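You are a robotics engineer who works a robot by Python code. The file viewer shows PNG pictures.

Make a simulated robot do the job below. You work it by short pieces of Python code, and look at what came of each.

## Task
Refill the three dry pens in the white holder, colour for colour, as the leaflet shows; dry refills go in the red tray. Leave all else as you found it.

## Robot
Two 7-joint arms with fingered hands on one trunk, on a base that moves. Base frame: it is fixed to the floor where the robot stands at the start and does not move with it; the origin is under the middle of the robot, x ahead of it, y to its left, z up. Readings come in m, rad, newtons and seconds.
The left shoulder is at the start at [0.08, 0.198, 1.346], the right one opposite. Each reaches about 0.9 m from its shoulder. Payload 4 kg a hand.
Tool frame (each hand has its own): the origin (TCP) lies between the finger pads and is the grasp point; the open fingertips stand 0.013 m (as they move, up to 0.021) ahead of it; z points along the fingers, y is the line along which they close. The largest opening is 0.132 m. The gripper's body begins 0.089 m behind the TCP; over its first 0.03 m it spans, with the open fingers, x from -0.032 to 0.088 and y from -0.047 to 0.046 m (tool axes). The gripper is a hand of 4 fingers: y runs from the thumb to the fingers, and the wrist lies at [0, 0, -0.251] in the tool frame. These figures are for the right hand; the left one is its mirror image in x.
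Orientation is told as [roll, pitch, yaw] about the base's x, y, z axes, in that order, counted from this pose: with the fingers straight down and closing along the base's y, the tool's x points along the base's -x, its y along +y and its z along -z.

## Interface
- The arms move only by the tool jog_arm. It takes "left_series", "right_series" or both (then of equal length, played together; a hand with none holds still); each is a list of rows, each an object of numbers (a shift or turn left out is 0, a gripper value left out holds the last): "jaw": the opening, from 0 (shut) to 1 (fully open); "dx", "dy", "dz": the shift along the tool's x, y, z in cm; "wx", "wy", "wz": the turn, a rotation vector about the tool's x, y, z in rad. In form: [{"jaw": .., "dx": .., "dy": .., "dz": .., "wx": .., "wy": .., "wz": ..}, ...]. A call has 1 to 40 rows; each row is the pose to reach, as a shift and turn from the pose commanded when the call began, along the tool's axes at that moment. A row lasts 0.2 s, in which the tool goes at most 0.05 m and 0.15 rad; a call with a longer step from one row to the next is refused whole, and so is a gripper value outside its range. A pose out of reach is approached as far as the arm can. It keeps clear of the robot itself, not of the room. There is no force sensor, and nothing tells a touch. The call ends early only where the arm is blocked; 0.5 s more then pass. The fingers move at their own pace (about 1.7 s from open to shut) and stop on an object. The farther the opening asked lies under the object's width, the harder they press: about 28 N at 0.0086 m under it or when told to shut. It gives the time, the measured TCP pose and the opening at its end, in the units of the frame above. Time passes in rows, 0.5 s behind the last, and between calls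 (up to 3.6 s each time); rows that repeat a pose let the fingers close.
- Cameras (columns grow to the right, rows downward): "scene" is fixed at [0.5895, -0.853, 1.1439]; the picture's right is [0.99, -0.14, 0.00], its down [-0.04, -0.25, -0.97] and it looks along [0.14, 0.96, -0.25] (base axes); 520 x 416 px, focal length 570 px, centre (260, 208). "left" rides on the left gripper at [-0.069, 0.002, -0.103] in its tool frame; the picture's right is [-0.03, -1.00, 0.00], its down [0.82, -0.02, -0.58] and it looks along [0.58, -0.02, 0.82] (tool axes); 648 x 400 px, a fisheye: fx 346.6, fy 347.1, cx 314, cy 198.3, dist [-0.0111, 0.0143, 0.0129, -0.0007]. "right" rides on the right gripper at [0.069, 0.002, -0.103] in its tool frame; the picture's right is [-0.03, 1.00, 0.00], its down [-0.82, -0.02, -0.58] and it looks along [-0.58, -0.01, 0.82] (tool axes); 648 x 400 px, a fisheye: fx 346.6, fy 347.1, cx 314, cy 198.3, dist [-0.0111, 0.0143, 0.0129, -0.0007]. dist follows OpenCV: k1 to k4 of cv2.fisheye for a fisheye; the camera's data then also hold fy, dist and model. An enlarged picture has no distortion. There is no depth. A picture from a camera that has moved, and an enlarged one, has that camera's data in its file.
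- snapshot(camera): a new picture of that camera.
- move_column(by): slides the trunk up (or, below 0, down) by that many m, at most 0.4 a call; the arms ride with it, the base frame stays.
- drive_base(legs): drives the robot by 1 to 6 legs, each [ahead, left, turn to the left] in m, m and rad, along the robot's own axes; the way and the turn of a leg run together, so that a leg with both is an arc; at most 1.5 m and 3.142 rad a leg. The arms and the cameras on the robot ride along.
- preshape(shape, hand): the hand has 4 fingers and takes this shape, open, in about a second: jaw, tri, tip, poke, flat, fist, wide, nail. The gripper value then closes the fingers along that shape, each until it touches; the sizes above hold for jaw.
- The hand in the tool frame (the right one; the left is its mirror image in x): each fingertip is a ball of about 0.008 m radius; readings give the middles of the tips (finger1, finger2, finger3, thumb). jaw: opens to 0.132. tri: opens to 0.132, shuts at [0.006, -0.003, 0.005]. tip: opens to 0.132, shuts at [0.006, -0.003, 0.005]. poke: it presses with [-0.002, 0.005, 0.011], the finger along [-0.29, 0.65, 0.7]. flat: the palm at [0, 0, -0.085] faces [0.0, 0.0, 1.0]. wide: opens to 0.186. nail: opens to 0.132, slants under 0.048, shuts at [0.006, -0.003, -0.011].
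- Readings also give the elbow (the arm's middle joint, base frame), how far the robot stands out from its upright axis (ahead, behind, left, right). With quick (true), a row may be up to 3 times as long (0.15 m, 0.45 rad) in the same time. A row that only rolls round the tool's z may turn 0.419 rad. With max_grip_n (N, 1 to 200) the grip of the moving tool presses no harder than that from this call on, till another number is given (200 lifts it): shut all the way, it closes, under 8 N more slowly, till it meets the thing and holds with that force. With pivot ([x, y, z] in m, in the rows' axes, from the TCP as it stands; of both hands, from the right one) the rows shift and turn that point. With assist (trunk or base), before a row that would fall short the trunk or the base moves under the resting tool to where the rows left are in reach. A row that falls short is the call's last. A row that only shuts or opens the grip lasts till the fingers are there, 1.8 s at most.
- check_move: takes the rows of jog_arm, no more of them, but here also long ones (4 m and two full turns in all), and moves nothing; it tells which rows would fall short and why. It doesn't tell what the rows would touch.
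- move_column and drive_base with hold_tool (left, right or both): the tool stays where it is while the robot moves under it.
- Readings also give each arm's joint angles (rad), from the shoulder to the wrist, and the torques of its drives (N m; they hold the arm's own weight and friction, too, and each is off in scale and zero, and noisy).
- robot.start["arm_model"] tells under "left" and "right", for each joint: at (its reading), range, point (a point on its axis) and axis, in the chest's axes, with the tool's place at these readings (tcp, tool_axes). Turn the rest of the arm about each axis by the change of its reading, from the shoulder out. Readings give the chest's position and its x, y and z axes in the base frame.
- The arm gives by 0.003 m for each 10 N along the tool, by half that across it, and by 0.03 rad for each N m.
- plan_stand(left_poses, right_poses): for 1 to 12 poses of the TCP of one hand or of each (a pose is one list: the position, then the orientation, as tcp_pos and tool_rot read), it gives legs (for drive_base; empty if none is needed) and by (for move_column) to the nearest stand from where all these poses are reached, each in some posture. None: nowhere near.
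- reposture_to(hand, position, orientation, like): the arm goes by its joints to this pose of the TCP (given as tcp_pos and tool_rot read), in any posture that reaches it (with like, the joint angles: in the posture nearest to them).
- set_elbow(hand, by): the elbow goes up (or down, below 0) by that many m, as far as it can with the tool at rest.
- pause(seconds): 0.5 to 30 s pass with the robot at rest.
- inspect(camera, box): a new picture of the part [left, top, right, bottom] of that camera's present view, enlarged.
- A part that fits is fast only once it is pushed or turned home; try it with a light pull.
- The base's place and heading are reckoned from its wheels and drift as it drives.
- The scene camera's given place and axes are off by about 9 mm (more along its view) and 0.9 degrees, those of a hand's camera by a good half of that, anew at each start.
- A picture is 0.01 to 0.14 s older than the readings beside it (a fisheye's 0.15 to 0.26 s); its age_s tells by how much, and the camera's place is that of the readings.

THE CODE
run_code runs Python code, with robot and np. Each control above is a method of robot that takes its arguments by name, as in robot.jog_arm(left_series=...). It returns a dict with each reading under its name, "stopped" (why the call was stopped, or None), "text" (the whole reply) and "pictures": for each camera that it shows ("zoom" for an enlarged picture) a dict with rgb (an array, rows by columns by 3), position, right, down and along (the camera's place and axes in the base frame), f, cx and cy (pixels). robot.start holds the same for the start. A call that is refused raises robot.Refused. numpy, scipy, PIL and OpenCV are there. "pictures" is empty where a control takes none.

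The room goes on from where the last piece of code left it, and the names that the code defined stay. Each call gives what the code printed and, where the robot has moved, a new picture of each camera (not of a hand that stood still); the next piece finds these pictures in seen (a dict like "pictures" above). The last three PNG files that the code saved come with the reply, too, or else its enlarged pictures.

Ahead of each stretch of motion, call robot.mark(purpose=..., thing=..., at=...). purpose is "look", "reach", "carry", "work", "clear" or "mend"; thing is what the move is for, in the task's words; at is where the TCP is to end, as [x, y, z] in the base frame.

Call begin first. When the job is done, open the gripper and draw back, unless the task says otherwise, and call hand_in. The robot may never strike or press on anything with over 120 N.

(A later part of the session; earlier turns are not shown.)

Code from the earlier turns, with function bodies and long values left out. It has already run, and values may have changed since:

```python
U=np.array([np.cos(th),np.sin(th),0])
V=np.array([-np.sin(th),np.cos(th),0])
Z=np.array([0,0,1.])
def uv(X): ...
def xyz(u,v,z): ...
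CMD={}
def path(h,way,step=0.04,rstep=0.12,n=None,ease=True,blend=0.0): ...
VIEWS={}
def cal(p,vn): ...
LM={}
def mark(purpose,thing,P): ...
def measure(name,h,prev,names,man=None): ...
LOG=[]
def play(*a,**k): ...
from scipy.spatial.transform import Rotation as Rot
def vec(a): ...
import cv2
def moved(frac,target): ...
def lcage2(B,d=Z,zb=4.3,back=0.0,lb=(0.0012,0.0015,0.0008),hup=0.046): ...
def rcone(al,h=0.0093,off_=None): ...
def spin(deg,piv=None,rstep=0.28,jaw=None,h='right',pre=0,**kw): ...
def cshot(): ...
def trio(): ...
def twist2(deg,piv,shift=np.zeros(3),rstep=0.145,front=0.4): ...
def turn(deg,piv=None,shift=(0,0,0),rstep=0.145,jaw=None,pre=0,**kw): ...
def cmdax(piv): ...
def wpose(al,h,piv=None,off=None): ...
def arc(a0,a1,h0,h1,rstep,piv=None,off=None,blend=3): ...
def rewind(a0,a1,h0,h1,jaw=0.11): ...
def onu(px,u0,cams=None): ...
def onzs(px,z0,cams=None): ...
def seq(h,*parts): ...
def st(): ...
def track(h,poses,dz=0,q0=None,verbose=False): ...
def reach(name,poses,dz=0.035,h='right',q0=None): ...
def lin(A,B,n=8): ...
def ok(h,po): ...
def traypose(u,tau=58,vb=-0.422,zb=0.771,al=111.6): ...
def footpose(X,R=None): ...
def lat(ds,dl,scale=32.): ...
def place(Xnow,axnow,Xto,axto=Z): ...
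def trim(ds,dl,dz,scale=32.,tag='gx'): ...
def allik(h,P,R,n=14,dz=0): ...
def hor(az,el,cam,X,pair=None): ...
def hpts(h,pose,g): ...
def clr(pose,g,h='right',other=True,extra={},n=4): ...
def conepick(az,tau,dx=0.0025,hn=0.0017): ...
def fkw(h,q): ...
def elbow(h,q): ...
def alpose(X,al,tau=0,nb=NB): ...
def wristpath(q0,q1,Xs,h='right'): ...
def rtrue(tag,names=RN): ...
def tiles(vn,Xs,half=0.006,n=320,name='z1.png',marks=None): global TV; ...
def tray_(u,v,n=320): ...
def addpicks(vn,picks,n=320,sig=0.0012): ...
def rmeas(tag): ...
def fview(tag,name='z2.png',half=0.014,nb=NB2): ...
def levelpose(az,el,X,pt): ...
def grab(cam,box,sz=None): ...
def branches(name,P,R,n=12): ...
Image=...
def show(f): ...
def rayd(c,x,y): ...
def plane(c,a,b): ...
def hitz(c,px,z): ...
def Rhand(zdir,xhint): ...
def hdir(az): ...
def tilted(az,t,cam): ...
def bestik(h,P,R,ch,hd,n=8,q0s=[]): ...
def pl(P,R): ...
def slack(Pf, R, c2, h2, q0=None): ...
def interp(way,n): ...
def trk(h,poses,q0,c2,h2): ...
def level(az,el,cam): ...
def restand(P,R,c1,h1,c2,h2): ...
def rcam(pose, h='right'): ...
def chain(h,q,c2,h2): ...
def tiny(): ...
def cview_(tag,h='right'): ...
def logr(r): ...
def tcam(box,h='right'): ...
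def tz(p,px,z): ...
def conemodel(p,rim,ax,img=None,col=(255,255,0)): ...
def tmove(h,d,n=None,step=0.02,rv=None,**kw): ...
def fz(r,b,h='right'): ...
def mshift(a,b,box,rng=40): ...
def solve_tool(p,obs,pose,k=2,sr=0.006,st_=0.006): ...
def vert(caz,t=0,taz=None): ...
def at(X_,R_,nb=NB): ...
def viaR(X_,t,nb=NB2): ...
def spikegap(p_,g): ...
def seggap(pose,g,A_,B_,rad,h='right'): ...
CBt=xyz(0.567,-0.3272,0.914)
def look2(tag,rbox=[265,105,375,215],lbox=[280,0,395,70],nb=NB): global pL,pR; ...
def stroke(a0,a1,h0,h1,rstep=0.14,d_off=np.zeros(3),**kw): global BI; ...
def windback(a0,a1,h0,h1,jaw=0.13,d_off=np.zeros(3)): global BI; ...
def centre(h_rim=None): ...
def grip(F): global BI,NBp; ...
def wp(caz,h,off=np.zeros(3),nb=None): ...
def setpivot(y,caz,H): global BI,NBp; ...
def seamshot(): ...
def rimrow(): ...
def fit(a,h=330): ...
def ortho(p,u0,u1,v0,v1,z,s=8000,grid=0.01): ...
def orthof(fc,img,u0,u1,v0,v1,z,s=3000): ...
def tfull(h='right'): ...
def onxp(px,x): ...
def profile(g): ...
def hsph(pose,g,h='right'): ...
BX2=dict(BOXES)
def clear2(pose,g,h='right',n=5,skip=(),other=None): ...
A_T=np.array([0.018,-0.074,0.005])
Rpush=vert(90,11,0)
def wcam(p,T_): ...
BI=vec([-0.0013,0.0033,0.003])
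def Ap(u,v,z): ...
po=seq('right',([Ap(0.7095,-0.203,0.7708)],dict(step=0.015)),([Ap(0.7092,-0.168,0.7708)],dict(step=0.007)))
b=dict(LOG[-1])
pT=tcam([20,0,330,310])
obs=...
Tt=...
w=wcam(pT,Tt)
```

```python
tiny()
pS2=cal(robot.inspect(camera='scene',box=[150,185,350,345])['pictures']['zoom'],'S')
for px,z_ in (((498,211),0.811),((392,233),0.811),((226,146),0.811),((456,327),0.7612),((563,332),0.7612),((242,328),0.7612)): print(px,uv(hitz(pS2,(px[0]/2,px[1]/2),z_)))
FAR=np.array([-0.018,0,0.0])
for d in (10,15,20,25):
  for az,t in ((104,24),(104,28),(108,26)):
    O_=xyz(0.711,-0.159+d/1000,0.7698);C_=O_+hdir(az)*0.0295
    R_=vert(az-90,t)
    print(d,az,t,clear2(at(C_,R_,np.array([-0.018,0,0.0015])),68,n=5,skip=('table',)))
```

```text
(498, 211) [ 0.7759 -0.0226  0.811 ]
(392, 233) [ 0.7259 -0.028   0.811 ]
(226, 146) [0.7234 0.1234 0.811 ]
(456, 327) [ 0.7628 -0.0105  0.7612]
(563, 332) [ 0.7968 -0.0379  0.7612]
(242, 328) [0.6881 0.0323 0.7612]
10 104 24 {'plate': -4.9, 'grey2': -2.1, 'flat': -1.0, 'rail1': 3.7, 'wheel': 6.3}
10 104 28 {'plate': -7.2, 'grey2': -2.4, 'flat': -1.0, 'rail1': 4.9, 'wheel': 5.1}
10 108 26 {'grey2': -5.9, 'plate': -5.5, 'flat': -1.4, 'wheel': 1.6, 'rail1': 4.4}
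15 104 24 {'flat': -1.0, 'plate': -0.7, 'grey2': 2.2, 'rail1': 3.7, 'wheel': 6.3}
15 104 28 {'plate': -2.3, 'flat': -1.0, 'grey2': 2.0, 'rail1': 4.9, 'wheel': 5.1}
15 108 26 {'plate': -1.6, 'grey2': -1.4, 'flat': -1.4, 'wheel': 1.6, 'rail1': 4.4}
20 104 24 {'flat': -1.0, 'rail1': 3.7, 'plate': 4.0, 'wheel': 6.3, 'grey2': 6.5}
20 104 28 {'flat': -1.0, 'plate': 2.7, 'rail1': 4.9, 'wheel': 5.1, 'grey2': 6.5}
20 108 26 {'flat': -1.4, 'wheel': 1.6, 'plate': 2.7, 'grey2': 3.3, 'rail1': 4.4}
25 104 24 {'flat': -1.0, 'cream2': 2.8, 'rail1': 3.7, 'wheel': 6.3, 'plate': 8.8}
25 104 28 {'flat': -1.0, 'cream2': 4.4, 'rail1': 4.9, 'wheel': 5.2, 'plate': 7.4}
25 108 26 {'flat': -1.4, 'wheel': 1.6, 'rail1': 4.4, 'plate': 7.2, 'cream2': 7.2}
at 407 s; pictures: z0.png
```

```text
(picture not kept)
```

```python
BI=vec([-0.001,0.0025,0.0013])
po=seq('right',([Ap(0.7085,-0.1455,0.7698)],dict(step=0.007)),([Ap(0.708,-0.151,0.772),Ap(0.708,-0.152,0.80)],dict(step=0.015,blend=1.0)))
print([min(clear2((p_[0]+BI,p_[1]),132,skip=('table',)).items(),key=lambda x:x[1]) for p_ in po])
r=play(right=po)
O_=xyz(0.711,-0.136,0.7705);C_=O_+hdir(103)*0.0295
Rpin=vert(13,25);PINT=np.array([-0.018,0,0.0015])
hv=at(C_+Z*0.045-BI,Rpin,PINT)
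midp=Ap(0.708,-0.152,0.845)
po=path('right',[midp,hv],step=0.03,rstep=0.135,blend=1.0)
jw=[float(x) for x in np.interp(np.arange(len(po)),[0,3,len(po)-2],[1,1,0.54])]
print([min(clear2((p_[0]+BI,p_[1]),j*132).items(),key=lambda x:x[1]) for p_,j in zip(po,jw)])
ch,hd,qs=st();Q,E=trk('right',po+[at(C_-BI,Rpin,PINT)],qs['right'],ch,hd);print(Q[::3].round(2),Q[-1].round(2),E.max())
tiny()
```

```text
[('flat', 1.5), ('flat', 1.8), ('flat', 2.1), ('flat', 2.4), ('flat', 2.6), ('plate', 5.1), ('plate', 5.1), ('plate', 5.1)]
right t 408.9 uvz [ 0.7771 -0.1678  0.8203] err mm(uvz) [-3.6  4.7  2.6] rot err [-0.004 -0.006 -0.005] gap 0.132
  tips [[0.0175, 0.0744, 0.0052], [-0.0182, 0.0739, 0.0055], [-0.0179, -0.0739, 0.0043], [0.018, -0.0741, 0.0055]] 
  q [-0.552, 0.344, 0.646, 0.721, 0.49, -1.871, 1.126] chest [0.2733, -0.1419, 1.2811]
[('plate', 5.2), ('plate', 7.7), ('plate', 18.7), ('plate', 23.5), ('plate', 28.9), ('grey', 31.7), ('grey2', 27.0), ('grey2', 23.2), ('grey2', 20.8), ('grey2', 18.7), ('grey2', 16.9), ('grey2', 16.3), ('grey2', 17.7), ('grey2', 18.4), ('grey2', 19.1)]
[[-0.54  0.35  0.64  0.72  0.5  -1.87  1.11]
 [-0.55  0.29  0.76  0.75  0.56 -1.97  1.28]
 [-0.59  0.17  0.81  0.82  0.52 -1.87  1.66]
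 [-0.65  0.07  0.84  0.88  0.43 -1.76  2.05]
 [-0.73  0.01  0.84  0.92  0.32 -1.67  2.46]
 [-0.75  0.03  0.74  0.87  0.22 -1.5   2.53]] [-0.75  0.03  0.74  0.87  0.22 -1.5   2.53] 1.348864157444612e-06
at 409 s; pictures: scene, right, z0.png
```

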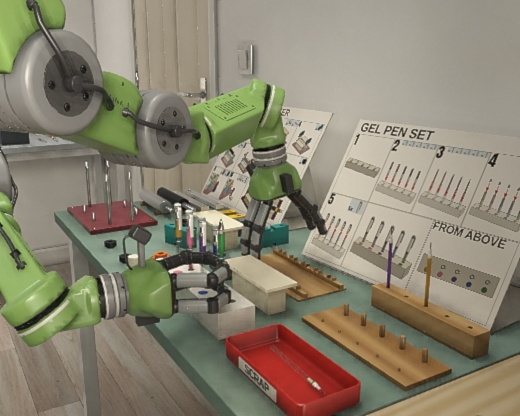

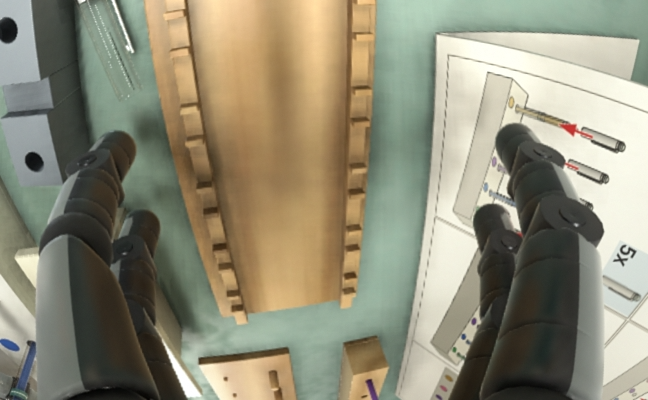

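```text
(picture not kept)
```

```python
mark('reach','green pen cap on the table',hv[0]-Z*0.045)
r=play(right=po+[po[-1]],rjaw=jw+[jw[-1]])
pT=tcam([170,60,470,360]);Image.fromarray(pT['rgb']).resize((1296,1296),Image.LANCZOS).save('z1.png')
```

```text
right t 412.7 uvz [ 0.7172 -0.1006  0.8243] err mm(uvz) [-3.5  5.7  1.1] rot err [-0.003 -0.005  0.001] gap 0.0715
  tips [[0.0183, 0.0432, 0.0049], [-0.0183, 0.0425, 0.0048], [-0.018, -0.0431, 0.0052], [0.018, -0.0438, 0.0049]] 
  q [-0.761, -0.007, 0.873, 0.902, 0.279, -1.656, 2.58] chest [0.2722, -0.1418, 1.2791]
at 413 s; pictures: scene, right, z1.png
```

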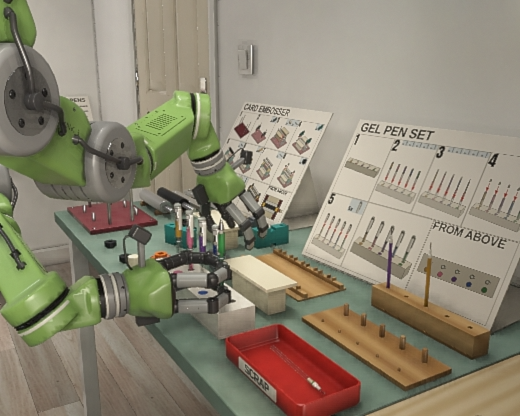

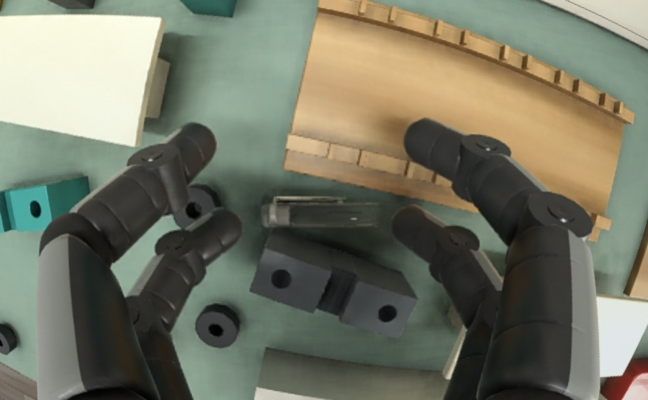

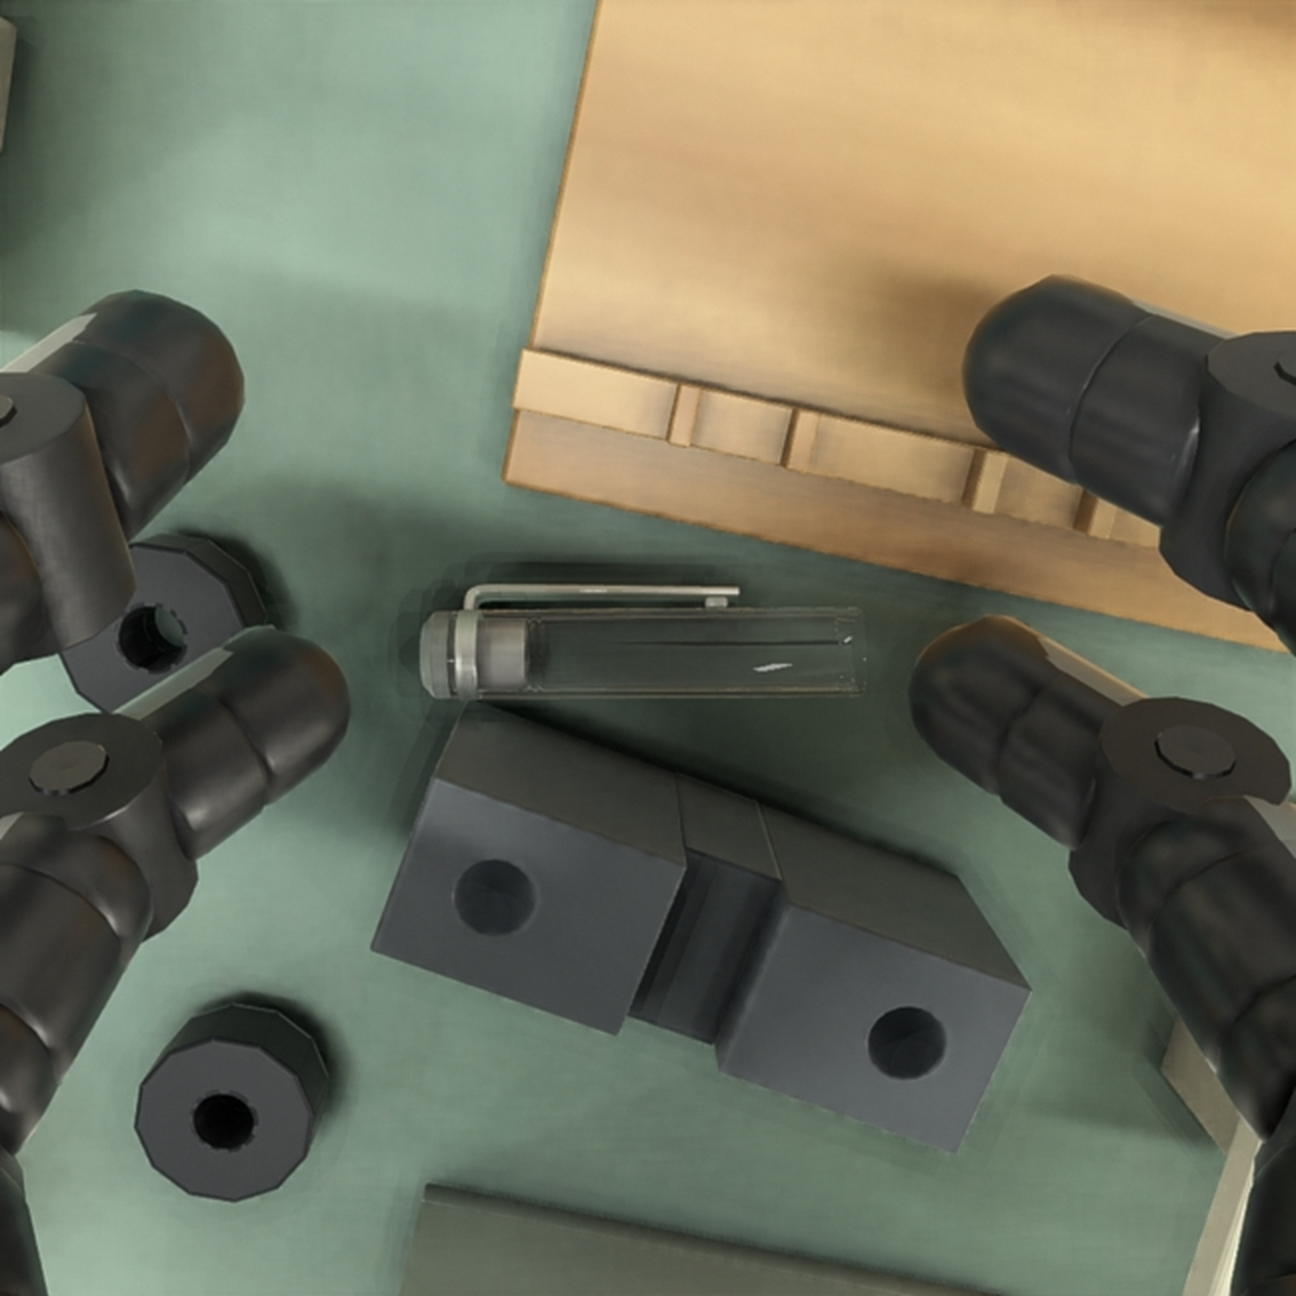

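```python
tiny()
obs=[(xyz(0.6745,-0.162,0.7966),(1030,991),0.7),(xyz(0.6859,-0.086,0.7966),(434,779),0.7),(xyz(0.6625,-0.082,0.7966),(372,948),0.7),(xyz(0.6513,-0.159,0.7966),(957,1151),0.7),(xyz(0.7175,-0.085,0.764),(502,481),0.8),(xyz(0.6745,-0.162,0.7612),(958,876),0.7),(xyz(0.6859,-0.086,0.7612),(470,703),0.7)]
Tt=solve_tool(pT,obs,CMD['right'],sr=0.004);w=wcam(pT,Tt);BI=Tt[0]-CMD['right'][0]
top=hitz(w,(420/2,655/2),0.7673);op=hitz(w,(865/2,652/2),0.7673)
print('top',uv(top),'open',uv(op),np.linalg.norm(top-op),np.degrees(np.arctan2((top-op)@V,(top-op)@U)))
for z_ in (0.769,0.772,0.775): print(z_,'wheel1',uv(hitz(w,(153/2,637/2),z_)),'wheel2',uv(hitz(w,(225/2,1121/2),z_)),'w2 base edge',uv(hitz(w,(245/2,1003/2),0.7612)),'w2 top edge',uv(hitz(w,(235/2,1040/2),z_)))
print('in tool: top',Tt[1].T@(top-Tt[0])*1000,'open',Tt[1].T@(op-Tt[0])*1000)
```

```text
shift uvz [-1.9  3.8  1.9] rot [-0.0004 -0.0002  0.0004] res [0.13 0.3  0.58 0.32 0.94 0.17 0.63]
top [ 0.6924 -0.0783  0.7673] open [ 0.7058 -0.139   0.7673] 0.06217859312785896 102.48989986413159
0.769 wheel1 [ 0.6876 -0.0418  0.769 ] wheel2 [ 0.6169 -0.0629  0.769 ] w2 base edge [ 0.6316 -0.0613  0.7612] w2 top edge [ 0.6301 -0.0623  0.769 ]
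0.772 wheel1 [ 0.6885 -0.0427  0.772 ] wheel2 [ 0.619  -0.0635  0.772 ] w2 base edge [ 0.6316 -0.0613  0.7612] w2 top edge [ 0.632 -0.063  0.772]
0.775 wheel1 [ 0.6893 -0.0437  0.775 ] wheel2 [ 0.6211 -0.0641  0.775 ] w2 base edge [ 0.6316 -0.0613  0.7612] w2 top edge [ 0.6338 -0.0636  0.775 ]
in tool: top [-42.7511 -29.5247  43.7838] open [-43.2284  32.6517  43.5773]
at 413 s; pictures: z0.png
```

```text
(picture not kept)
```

```python
BX2.update(wheel=([0.676,-0.0553,0.76],[0.701,-0.03,0.772]),wheel2=([0.607,-0.076,0.76],[0.632,-0.051,0.772]),cream2=([0.724,-0.028,0.806],[0.777,0.12,0.811]),teal2=([0.655,0.03,0.76],[0.69,0.11,0.797]))
r=robot.preshape(shape='jaw',hand='right');logr(r)
C_=(top+op)/2;C_[2]=0.7702;Rpin=vert(12.5,25);PINT=np.array([-0.018,0,0.005])
tg=at(C_-BI,Rpin,PINT)
print(clear2((tg[0]+BI,tg[1]),71,n=7))
pre=(tg[0]+Z*0.012+hdir(12)*0.001,tg[1]);hv2=(tg[0]+Z*0.042+hdir(12)*0.002,tg[1])
po=[hv2]*4+[(hv2[0]-Z*0.01,tg[1]),(hv2[0]-Z*0.022,tg[1]),pre,pre]
r=play(right=po,rjaw=0.522,max_grip_n=5)
pT=tcam([200,140,440,330]);Image.fromarray(pT['rgb']).resize((1296,1296),Image.LANCZOS).crop((0,250,1296,1100)).save('z1.png')
```

```text
{'wheel': 2.3, 'table': 4.4, 'rail1': 4.8, 'plate': 5.7, 'flat': 6.1, 'grey2': 7.7, 'grey': 7.7}
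right t 416.0 uvz [ 0.7131 -0.1042  0.7942] err mm(uvz) [-2.7  4.8  1.7] rot err [-0.002 -0.006  0.002] gap 0.0692
  tips [[0.018, 0.0418, 0.0053], [-0.0184, 0.0431, 0.0046], [-0.0181, -0.0415, 0.0054], [0.0177, -0.0431, 0.0055]] 
  q [-0.764, -0.009, 0.82, 0.885, 0.237, -1.571, 2.571] chest [0.2722, -0.1419, 1.2791]
at 416 s; pictures: scene, right, z1.png
```

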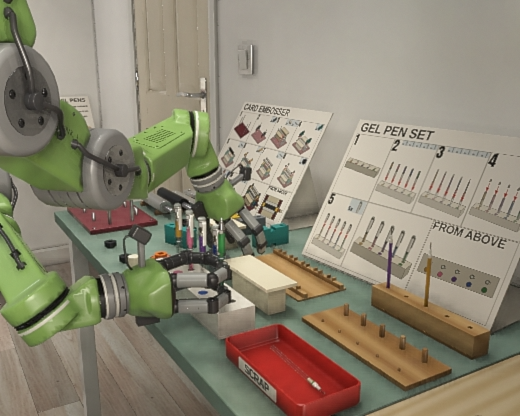

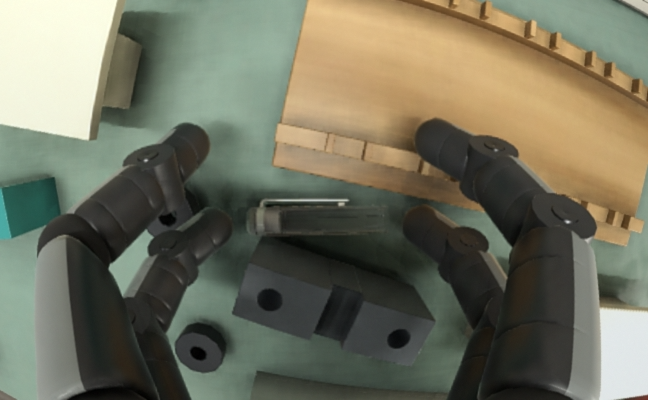

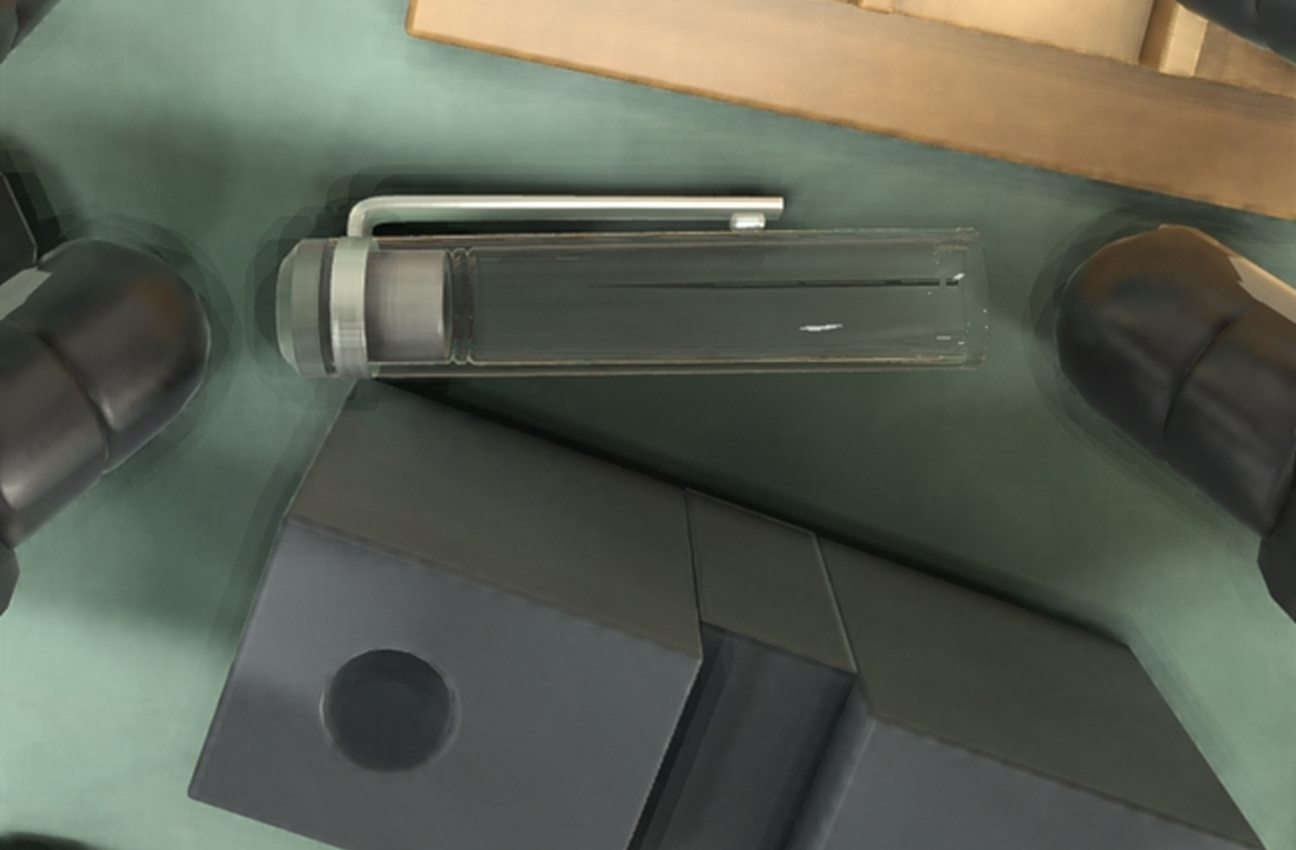

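```python
obs=[(xyz(0.6859,-0.086,0.7966),(288,516+250),0.7),(xyz(0.6625,-0.082,0.7966),(189,794+250),0.7),(xyz(0.7175,-0.085,0.764),(407,30+250),0.8),(xyz(0.6745,-0.162,0.7612),(1128,646+250),0.7),(xyz(0.6859,-0.086,0.7612),(365,378+250),0.7)]
Tt=solve_tool(pT,obs,CMD['right'],sr=0.004);w=wcam(pT,Tt)
top=hitz(w,(280/2,558/2),0.7673);op=hitz(w,(986/2,550/2),0.7673)
bl=Tt[0]+Tt[1]@tz(pT,(118/2,583/2),0.005);br=Tt[0]+Tt[1]@tz(pT,(1150/2,570/2),0.005)
print(uv(top),uv(op),uv(bl),uv(br),tz(pT,(118/2,583/2),0.005),tz(pT,(1150/2,570/2),0.005))
Cn=(top+op)/2;Cn[2]=0.7700;d=Cn-(Tt[0]+Tt[1]@PINT);print(uv(d)*1000)
assert np.linalg.norm(d[:2])<0.004
P_,R_=CMD['right']
po=[(P_+d*np.array([f,f,g]),R_) for f,g in ((0.6,0.25),(1,0.6),(1,0.9),(1,1),(1,1))]
b=dict(LOG[-1]);r=play(right=po);print(fz(LOG[-1],b))
pT1=tcam([200,140,440,330])
r=play(right=[CMD['right']]*3,rjaw=0.40,max_grip_n=5)
pT2=tcam([200,140,440,330])
Image.fromarray(np.vstack([cv2.resize(p_['rgb'][200:400],None,fx=2,fy=2,interpolation=cv2.INTER_CUBIC) for p_ in (pT1,pT2)])).save('z1.png')
```

```text
shift uvz [-1.4  4.1  2.5] rot [-0.0002 -0.0002 -0.0002] res [0.2  0.45 0.88 0.34 0.38]
[ 0.6923 -0.0783  0.7673] [ 0.7055 -0.139   0.7673] [ 0.6922 -0.0686  0.7829] [ 0.7096 -0.1479  0.7829] [-0.0176 -0.0403  0.005 ] [-0.0178  0.0408  0.005 ]
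[ -1.683   -0.6253 -12.7731]
right t 417.5 uvz [ 0.7124 -0.1052  0.7813] err mm(uvz) [-1.7  4.6  1.6] rot err [-0.001 -0.005 -0.002] gap 0.0692
  tips [[0.018, 0.0418, 0.0053], [-0.0184, 0.0431, 0.0046], [-0.0181, -0.0415, 0.0054], [0.0177, -0.0431, 0.0055]] 
  q [-0.763, -0.016, 0.799, 0.883, 0.222, -1.532, 2.566] chest [0.272, -0.142, 1.2791]
[-0.72 -1.99 -1.91 -1.75  0.19 -0.23 -0.04]
right t 419.2 uvz [ 0.71   -0.1059  0.7832] err mm(uvz) [-4.2  3.8  3.5] rot err [-0.002 -0.003 -0.   ] gap 0.0536
  tips [[0.0176, 0.0338, 0.0056], [-0.0176, 0.0367, 0.0063], [-0.0188, -0.0355, 0.0068], [0.0177, -0.0353, 0.0046]] 
  q [-0.764, -0.016, 0.801, 0.883, 0.225, -1.536, 2.564] chest [0.2718, -0.1422, 1.2791]
at 419 s; pictures: scene, right, left, z1.png
```

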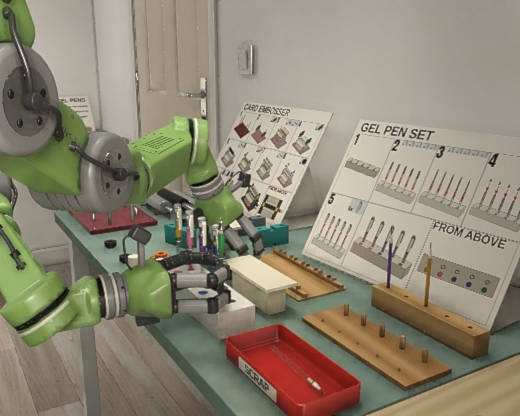

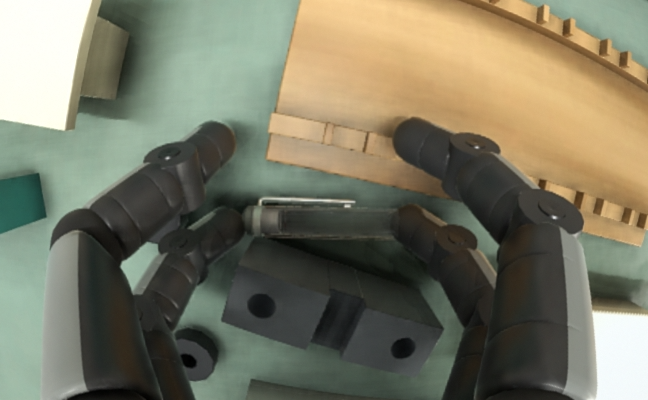

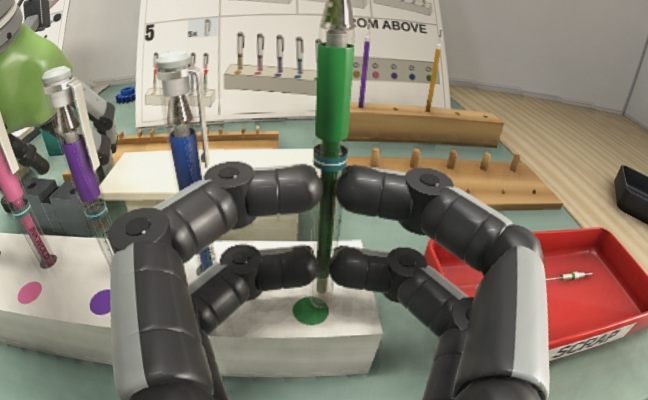

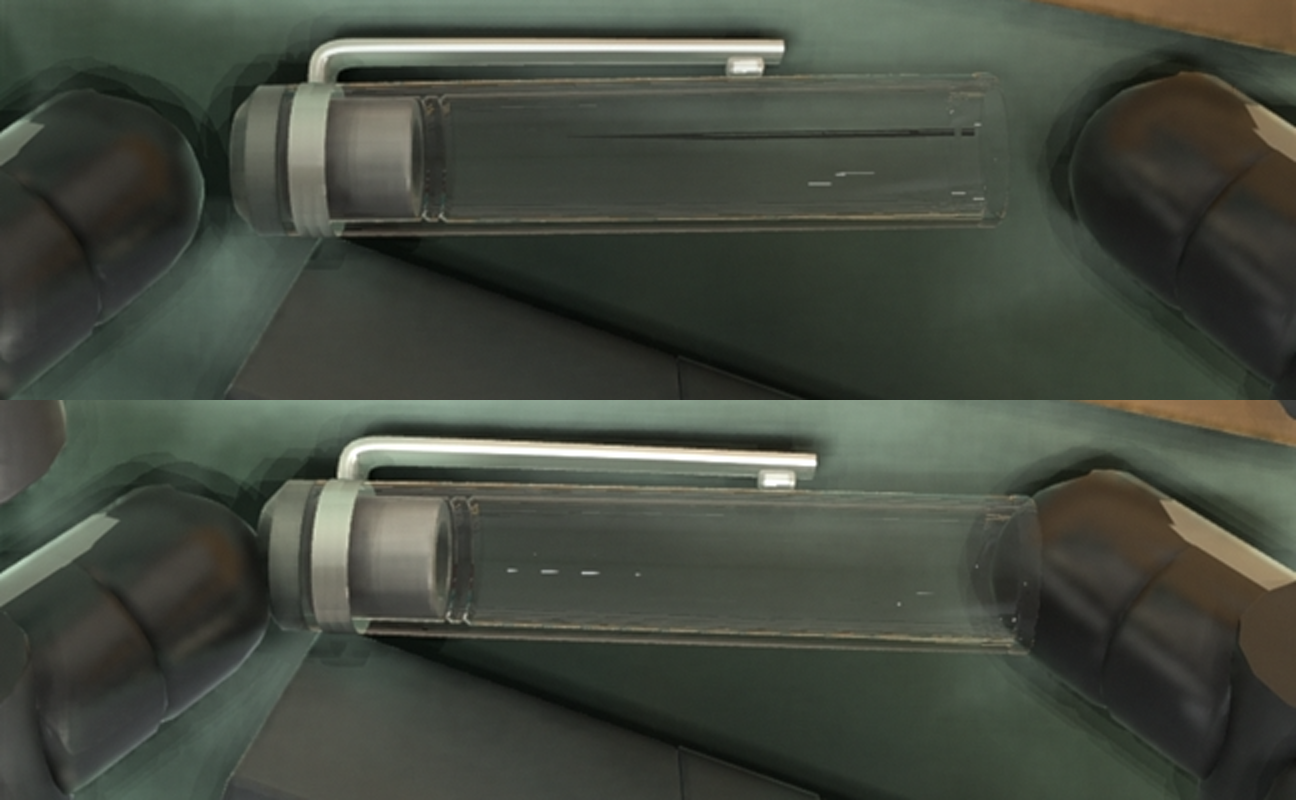

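```python
BI=vec([-0.0014,0.004,0.002])
P_,R_=CMD['right']
Rpl=vert(0,8);tg=at(xyz(0.672,-0.256,0.8205)-BI,Rpl,PINT)
upp=(P_+Z*0.068+U*0.002,R_)
po=seq('right',([(P_+Z*0.02+U*0.001,R_),upp,(tg[0]+Z*0.018,Rpl),tg],dict(step=0.018,rstep=0.1,blend=0.8)))
print(len(po),[min(clear2((p_[0]+BI,p_[1]),72,skip=('table',)).items(),key=lambda x:x[1]) for p_ in po])
print([round(uv(p_[0]+BI+p_[1]@PINT)[2],3) for p_ in po],[round(uv(p_[0]+BI+p_[1]@PINT)[1],3) for p_ in po])
mark('carry','green pen cap',tg[0])
b=dict(LOG[-1]);r=play(right=po+[po[-1]])
pT2=tcam([200,140,440,330]);pl1=robot.inspect(camera='left',box=[120,90,320,230])['pictures']['zoom']
pS=robot.inspect(camera='scene',box=[220,215,310,305])['pictures']['zoom']
Image.fromarray(np.hstack([pT2['rgb'],fit(pS['rgb'],648)])).save('z1.png')
```

```text
17 [('wheel', 3.1), ('plate', 7.2), ('grey2', 8.1), ('grey2', 15.1), ('grey2', 29.0), ('plate', 31.0), ('plate', 23.7), ('plate', 22.0), ('plate', 21.9), ('plate', 22.1), ('plate', 22.2), ('plate', 22.4), ('plate', 22.7), ('plate', 21.2), ('plate', 15.1), ('plate', 7.7), ('plate', 5.1)]
[np.float64(0.772), np.float64(0.78), np.float64(0.793), np.float64(0.81), np.float64(0.827), np.float64(0.836), np.float64(0.838), np.float64(0.838), np.float64(0.838), np.float64(0.838), np.float64(0.838), np.float64(0.838), np.float64(0.838), np.float64(0.837), np.float64(0.831), np.float64(0.823), np.float64(0.82)] [np.float64(-0.109), np.float64(-0.109), np.float64(-0.109), np.float64(-0.109), np.float64(-0.109), np.float64(-0.117), np.float64(-0.133), np.float64(-0.15), np.float64(-0.167), np.float64(-0.184), np.float64(-0.201), np.float64(-0.218), np.float64(-0.234), np.float64(-0.249), np.float64(-0.256), np.float64(-0.256), np.float64(-0.256)]
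right t 423.3 uvz [ 0.6854 -0.2565  0.8296] err mm(uvz) [-5.1  3.5  3.6] rot err [-0.002 -0.008 -0.   ] gap 0.0526
  tips [[0.0176, 0.0338, 0.0056], [-0.018, 0.0355, 0.005], [-0.0176, -0.0349, 0.0049], [0.0177, -0.0353, 0.0046]] 
  q [-0.463, -0.257, 1.129, 0.956, 0.648, -2.098, 2.712] chest [0.2732, -0.1417, 1.2783]
at 423 s; pictures: scene, right, z1.png
```

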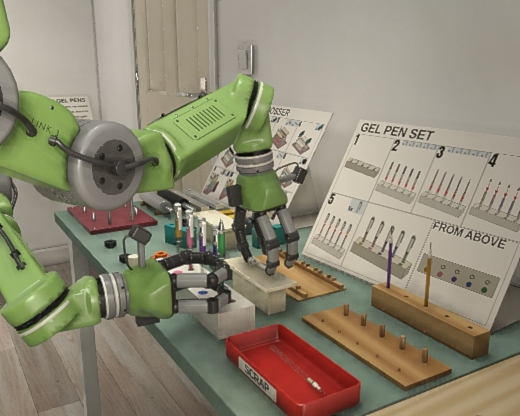

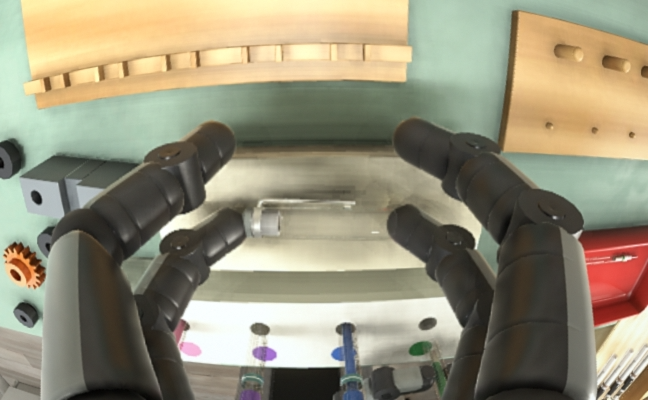

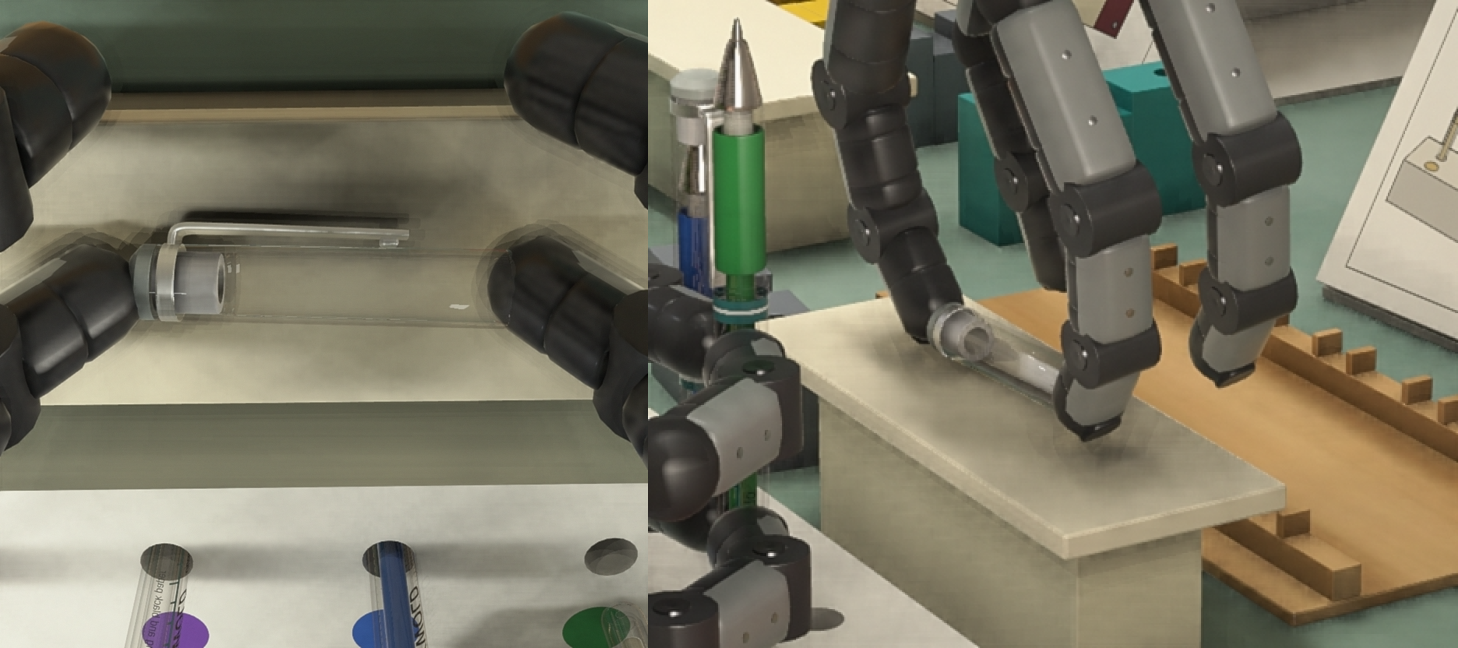

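```python
P_,R_=CMD['right']
mark('clear','green pen cap',P_+Z*0.03)
r=play(right=[(P_-Z*0.002,R_)]*3,rjaw=[0.40,0.40,0.56],quiet=True)
r=play(right=[(P_+Z*0.002,R_),(P_+Z*0.012,R_),(P_+Z*0.024,R_)],quiet=True)
r=robot.preshape(shape='nail',hand='right');logr(r)
BI=vec([-0.003,0.003,0.003]);MID=np.array([0,0,-0.0112])
hv=at(xyz(0.669,-0.256,0.845)-BI,vert(90),MID)
po=path('right',[hv],step=0.02,rstep=0.135);po=[CMD['right']]+po
g_=[max(24,132-15*(i+0.5)) for i in range(len(po))]
ex=lambda p_,g: seggap((p_[0]+BI,p_[1]),g/1000,CBt-Z*0.1,CBt+Z*0.018,0.005)
print([min(clear2((p_[0]+BI,p_[1]),g).items(),key=lambda x:x[1]) for p_,g in zip(po,g_)],[ex(p_,g) for p_,g in zip(po,g_)])
mark('reach','green pen cap',hv[0]-Z*0.026)
r=play(right=po+[po[-1]],rjaw=0.19)
pT=tcam([215,20,415,300]);pS=cal(robot.inspect(camera='scene',box=[220,215,310,305])['pictures']['zoom'],'S')
Image.fromarray(np.hstack([pT['rgb'],fit(pS['rgb'],648)])).save('z1.png')
```

```text
[('plate', 27.0), ('plate', 27.5), ('plate', 27.5), ('plate', 26.9), ('plate', 26.6), ('plate', 28.9), ('pens', 26.7), ('pens', 22.1), ('pens', 17.9), ('pens', 16.1), ('blue', 17.1), ('blue', 12.4), ('blue', 10.3), ('blue', 10.4), ('blue', 10.9), ('blue', 11.1)] [278.7, 284.0, 292.2, 302.8, 314.1, 319.4, 322.2, 324.2, 324.0, 320.7, 317.7, 311.9, 305.0, 300.0, 297.2, 296.4]
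right t 432.5 uvz [ 0.6688 -0.2552  0.8323] err mm(uvz) [-3.2  3.8  1.5] rot err [ 0.001 -0.008 -0.001] gap 0.0263
  tips [[0.0185, 0.02, -0.011], [-0.0179, 0.0204, -0.0108], [-0.0183, -0.0202, -0.0108], [0.0172, -0.0209, -0.0108]] 
  q [-0.447, -0.129, 0.965, 1.045, 0.895, -2.389, 1.328] chest [0.2735, -0.1416, 1.2779]
at 433 s; pictures: scene, right, left, z1.png
```

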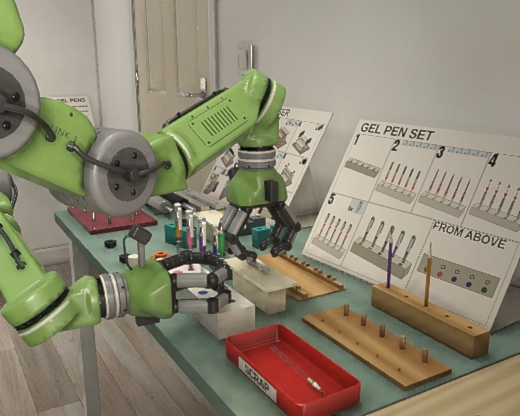

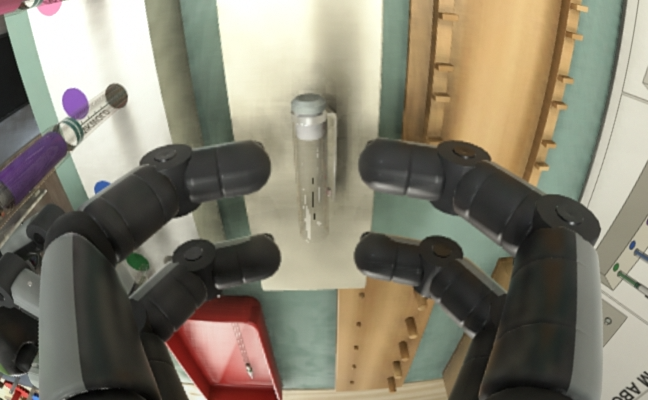

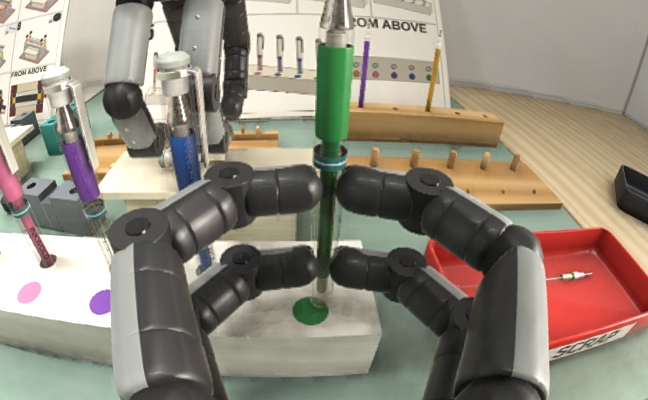

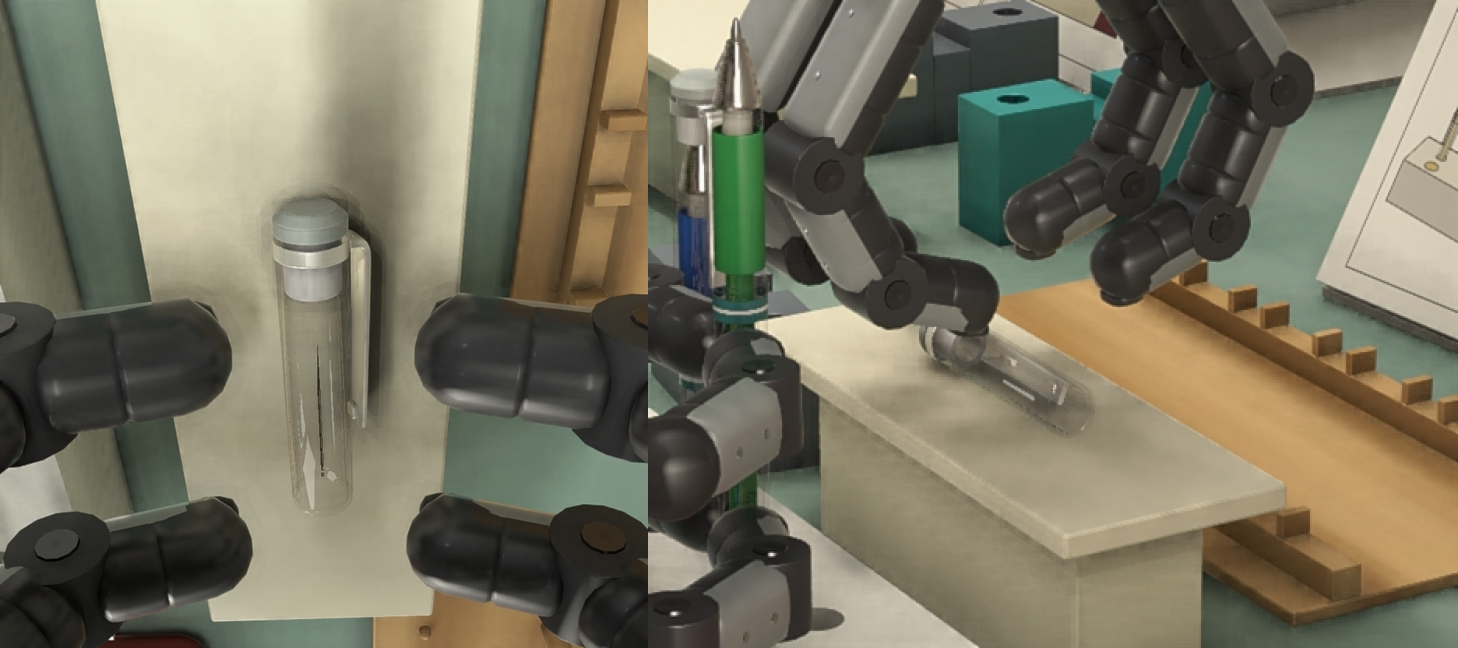

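```python
def seggap(pose,g,A_,B_,rad,h='right'):
    S_=hsph(pose,g,h);C_=S_[:,:3];A_=uv(A_);d=uv(B_)-A_;t=np.clip((C_-A_)@d/(d@d),0,1)
    return round(float((np.linalg.norm(C_-(A_+t[:,None]*d),axis=1)-S_[:,3]).min()-rad)*1000,1)
for za in (0.012,0.0142,0.0165):
    t_=tz(pT,(310,212),za);o_=tz(pT,(322,497),za);print(za,(t_*1000).round(1),(o_*1000).round(1),round(np.linalg.norm(t_-o_)*1000,1),'dia',round(np.linalg.norm(tz(pT,(274,255),za)-tz(pT,(350,252),za))*1000,2))
measure('Rn5','right',None,['dotp','dotk']);F_=VIEWS['Rn5']['fit'];print(uv(F_[0]))
tiny()
```

```text
0.012 [30.2 -2.2 12. ] [-28.   -1.4  12. ] 58.2 dia 12.17
0.0142 [29.4 -2.2 14.2] [-29.9  -1.4  14.2] 59.3 dia 12.41
0.0165 [28.6 -2.3 16.5] [-31.9  -1.5  16.5] 60.5 dia 12.67
Rn5 auto []
Rn5 e [0. 0. 0. 0. 0. 0.] sd [1. 1. 1. 5. 5. 8.] res {}
true pinch [ 0.672  -0.2403  0.8258] minus cmd [0. 0. 0.]
[ 0.672  -0.259   0.8308]
at 433 s; pictures: z0.png
```

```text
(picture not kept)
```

```python
b=dict(LOG[-1])
r=tmove('right',[4.3,-1.2,22.8],step=0.008);print(fz(LOG[-1],b))
pT=tcam([215,90,415,300]);pS=cal(robot.inspect(camera='scene',box=[230,235,295,300])['pictures']['zoom'],'S')
Image.fromarray(np.hstack([pT['rgb'],fit(pS['rgb'],648)])).save('z1.png')
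```

```text
right t 433.8 uvz [ 0.6686 -0.2499  0.8103] err mm(uvz) [-2.2  4.8  2.3] rot err [ 0.001 -0.008 -0.003] gap 0.0263
  tips [[0.0185, 0.02, -0.011], [-0.0179, 0.0204, -0.0108], [-0.0183, -0.0202, -0.0108], [0.0172, -0.0209, -0.0108]] 
  q [-0.457, -0.105, 0.895, 1.042, 0.836, -2.302, 1.279] chest [0.2735, -0.1416, 1.2779]
[-0.04  1.   -0.65 -0.35 -0.05 -0.05 -0.04]
at 434 s; pictures: scene, right, z1.png
```

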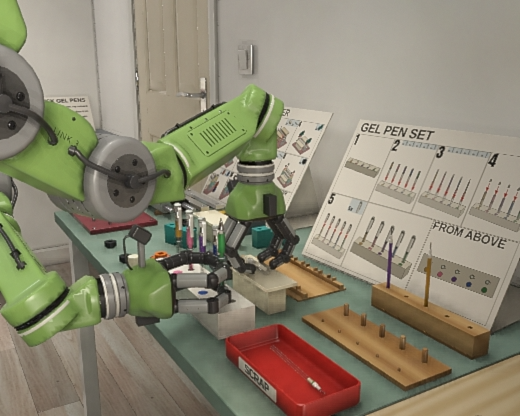

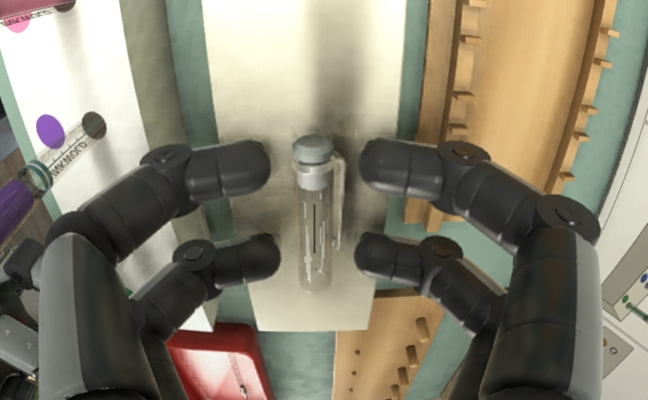

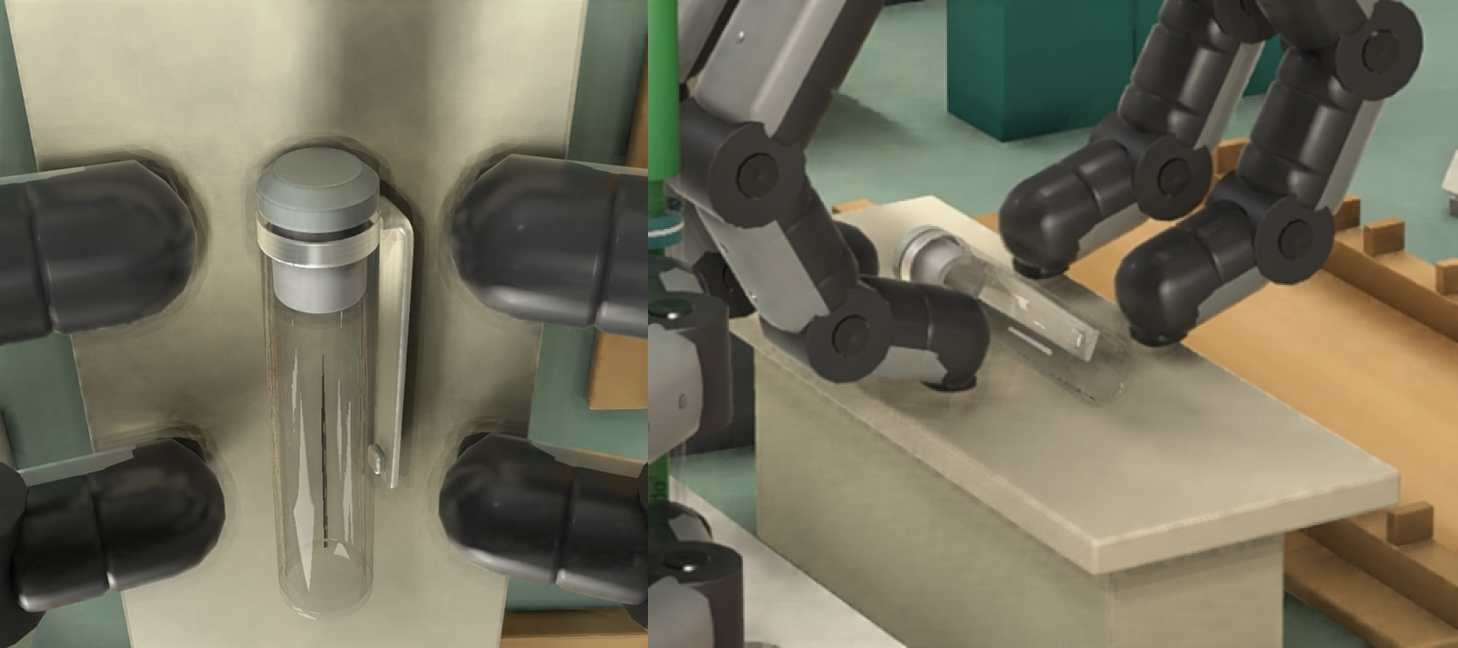

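```python
r=tmove('right',[-1.0,0.3,0.8],n=1,quiet=True);print(fz(LOG[-1],b))
r=play(right=[CMD['right']]*3,rjaw=0.0,max_grip_n=5)
pT1=tcam([215,90,415,300])
P_,R_=CMD['right']
r=play(right=[(P_+Z*0.004,R_),(P_+Z*0.010,R_)])
pT=tcam([215,90,415,300]);pS=cal(robot.inspect(camera='scene',box=[230,228,295,293])['pictures']['zoom'],'S')
Image.fromarray(np.hstack([pT1['rgb'][:,130:520],pT['rgb'][:,130:520],fit(pS['rgb'],648)])).save('z1.png')
```

```text
[ 0.21  0.14 -0.57  0.16 -0.01 -0.03 -0.08]
right t 436.1 uvz [ 0.6686 -0.2504  0.8105] err mm(uvz) [-2.5  5.3  3.3] rot err [ 0.002 -0.01  -0.003] gap 0.0117
  tips [[0.0181, 0.0128, -0.0105], [-0.0176, 0.0129, -0.0105], [-0.0182, -0.012, -0.0125], [0.0179, -0.014, -0.0123]] 
  q [-0.457, -0.108, 0.895, 1.045, 0.836, -2.3, 1.279] chest [0.2734, -0.1416, 1.2779]
right t 436.8 uvz [ 0.6669 -0.251   0.8183] err mm(uvz) [-4.2  4.7  1.1] rot err [ 0.002 -0.01  -0.003] gap 0.0118
  tips [[0.0181, 0.0128, -0.0105], [-0.0176, 0.0129, -0.0105], [-0.0182, -0.012, -0.0125], [0.0179, -0.014, -0.0123]] 
  q [-0.456, -0.119, 0.925, 1.044, 0.855, -2.33, 1.299] chest [0.2735, -0.1416, 1.2778]
at 437 s; pictures: scene, right, z1.png
```

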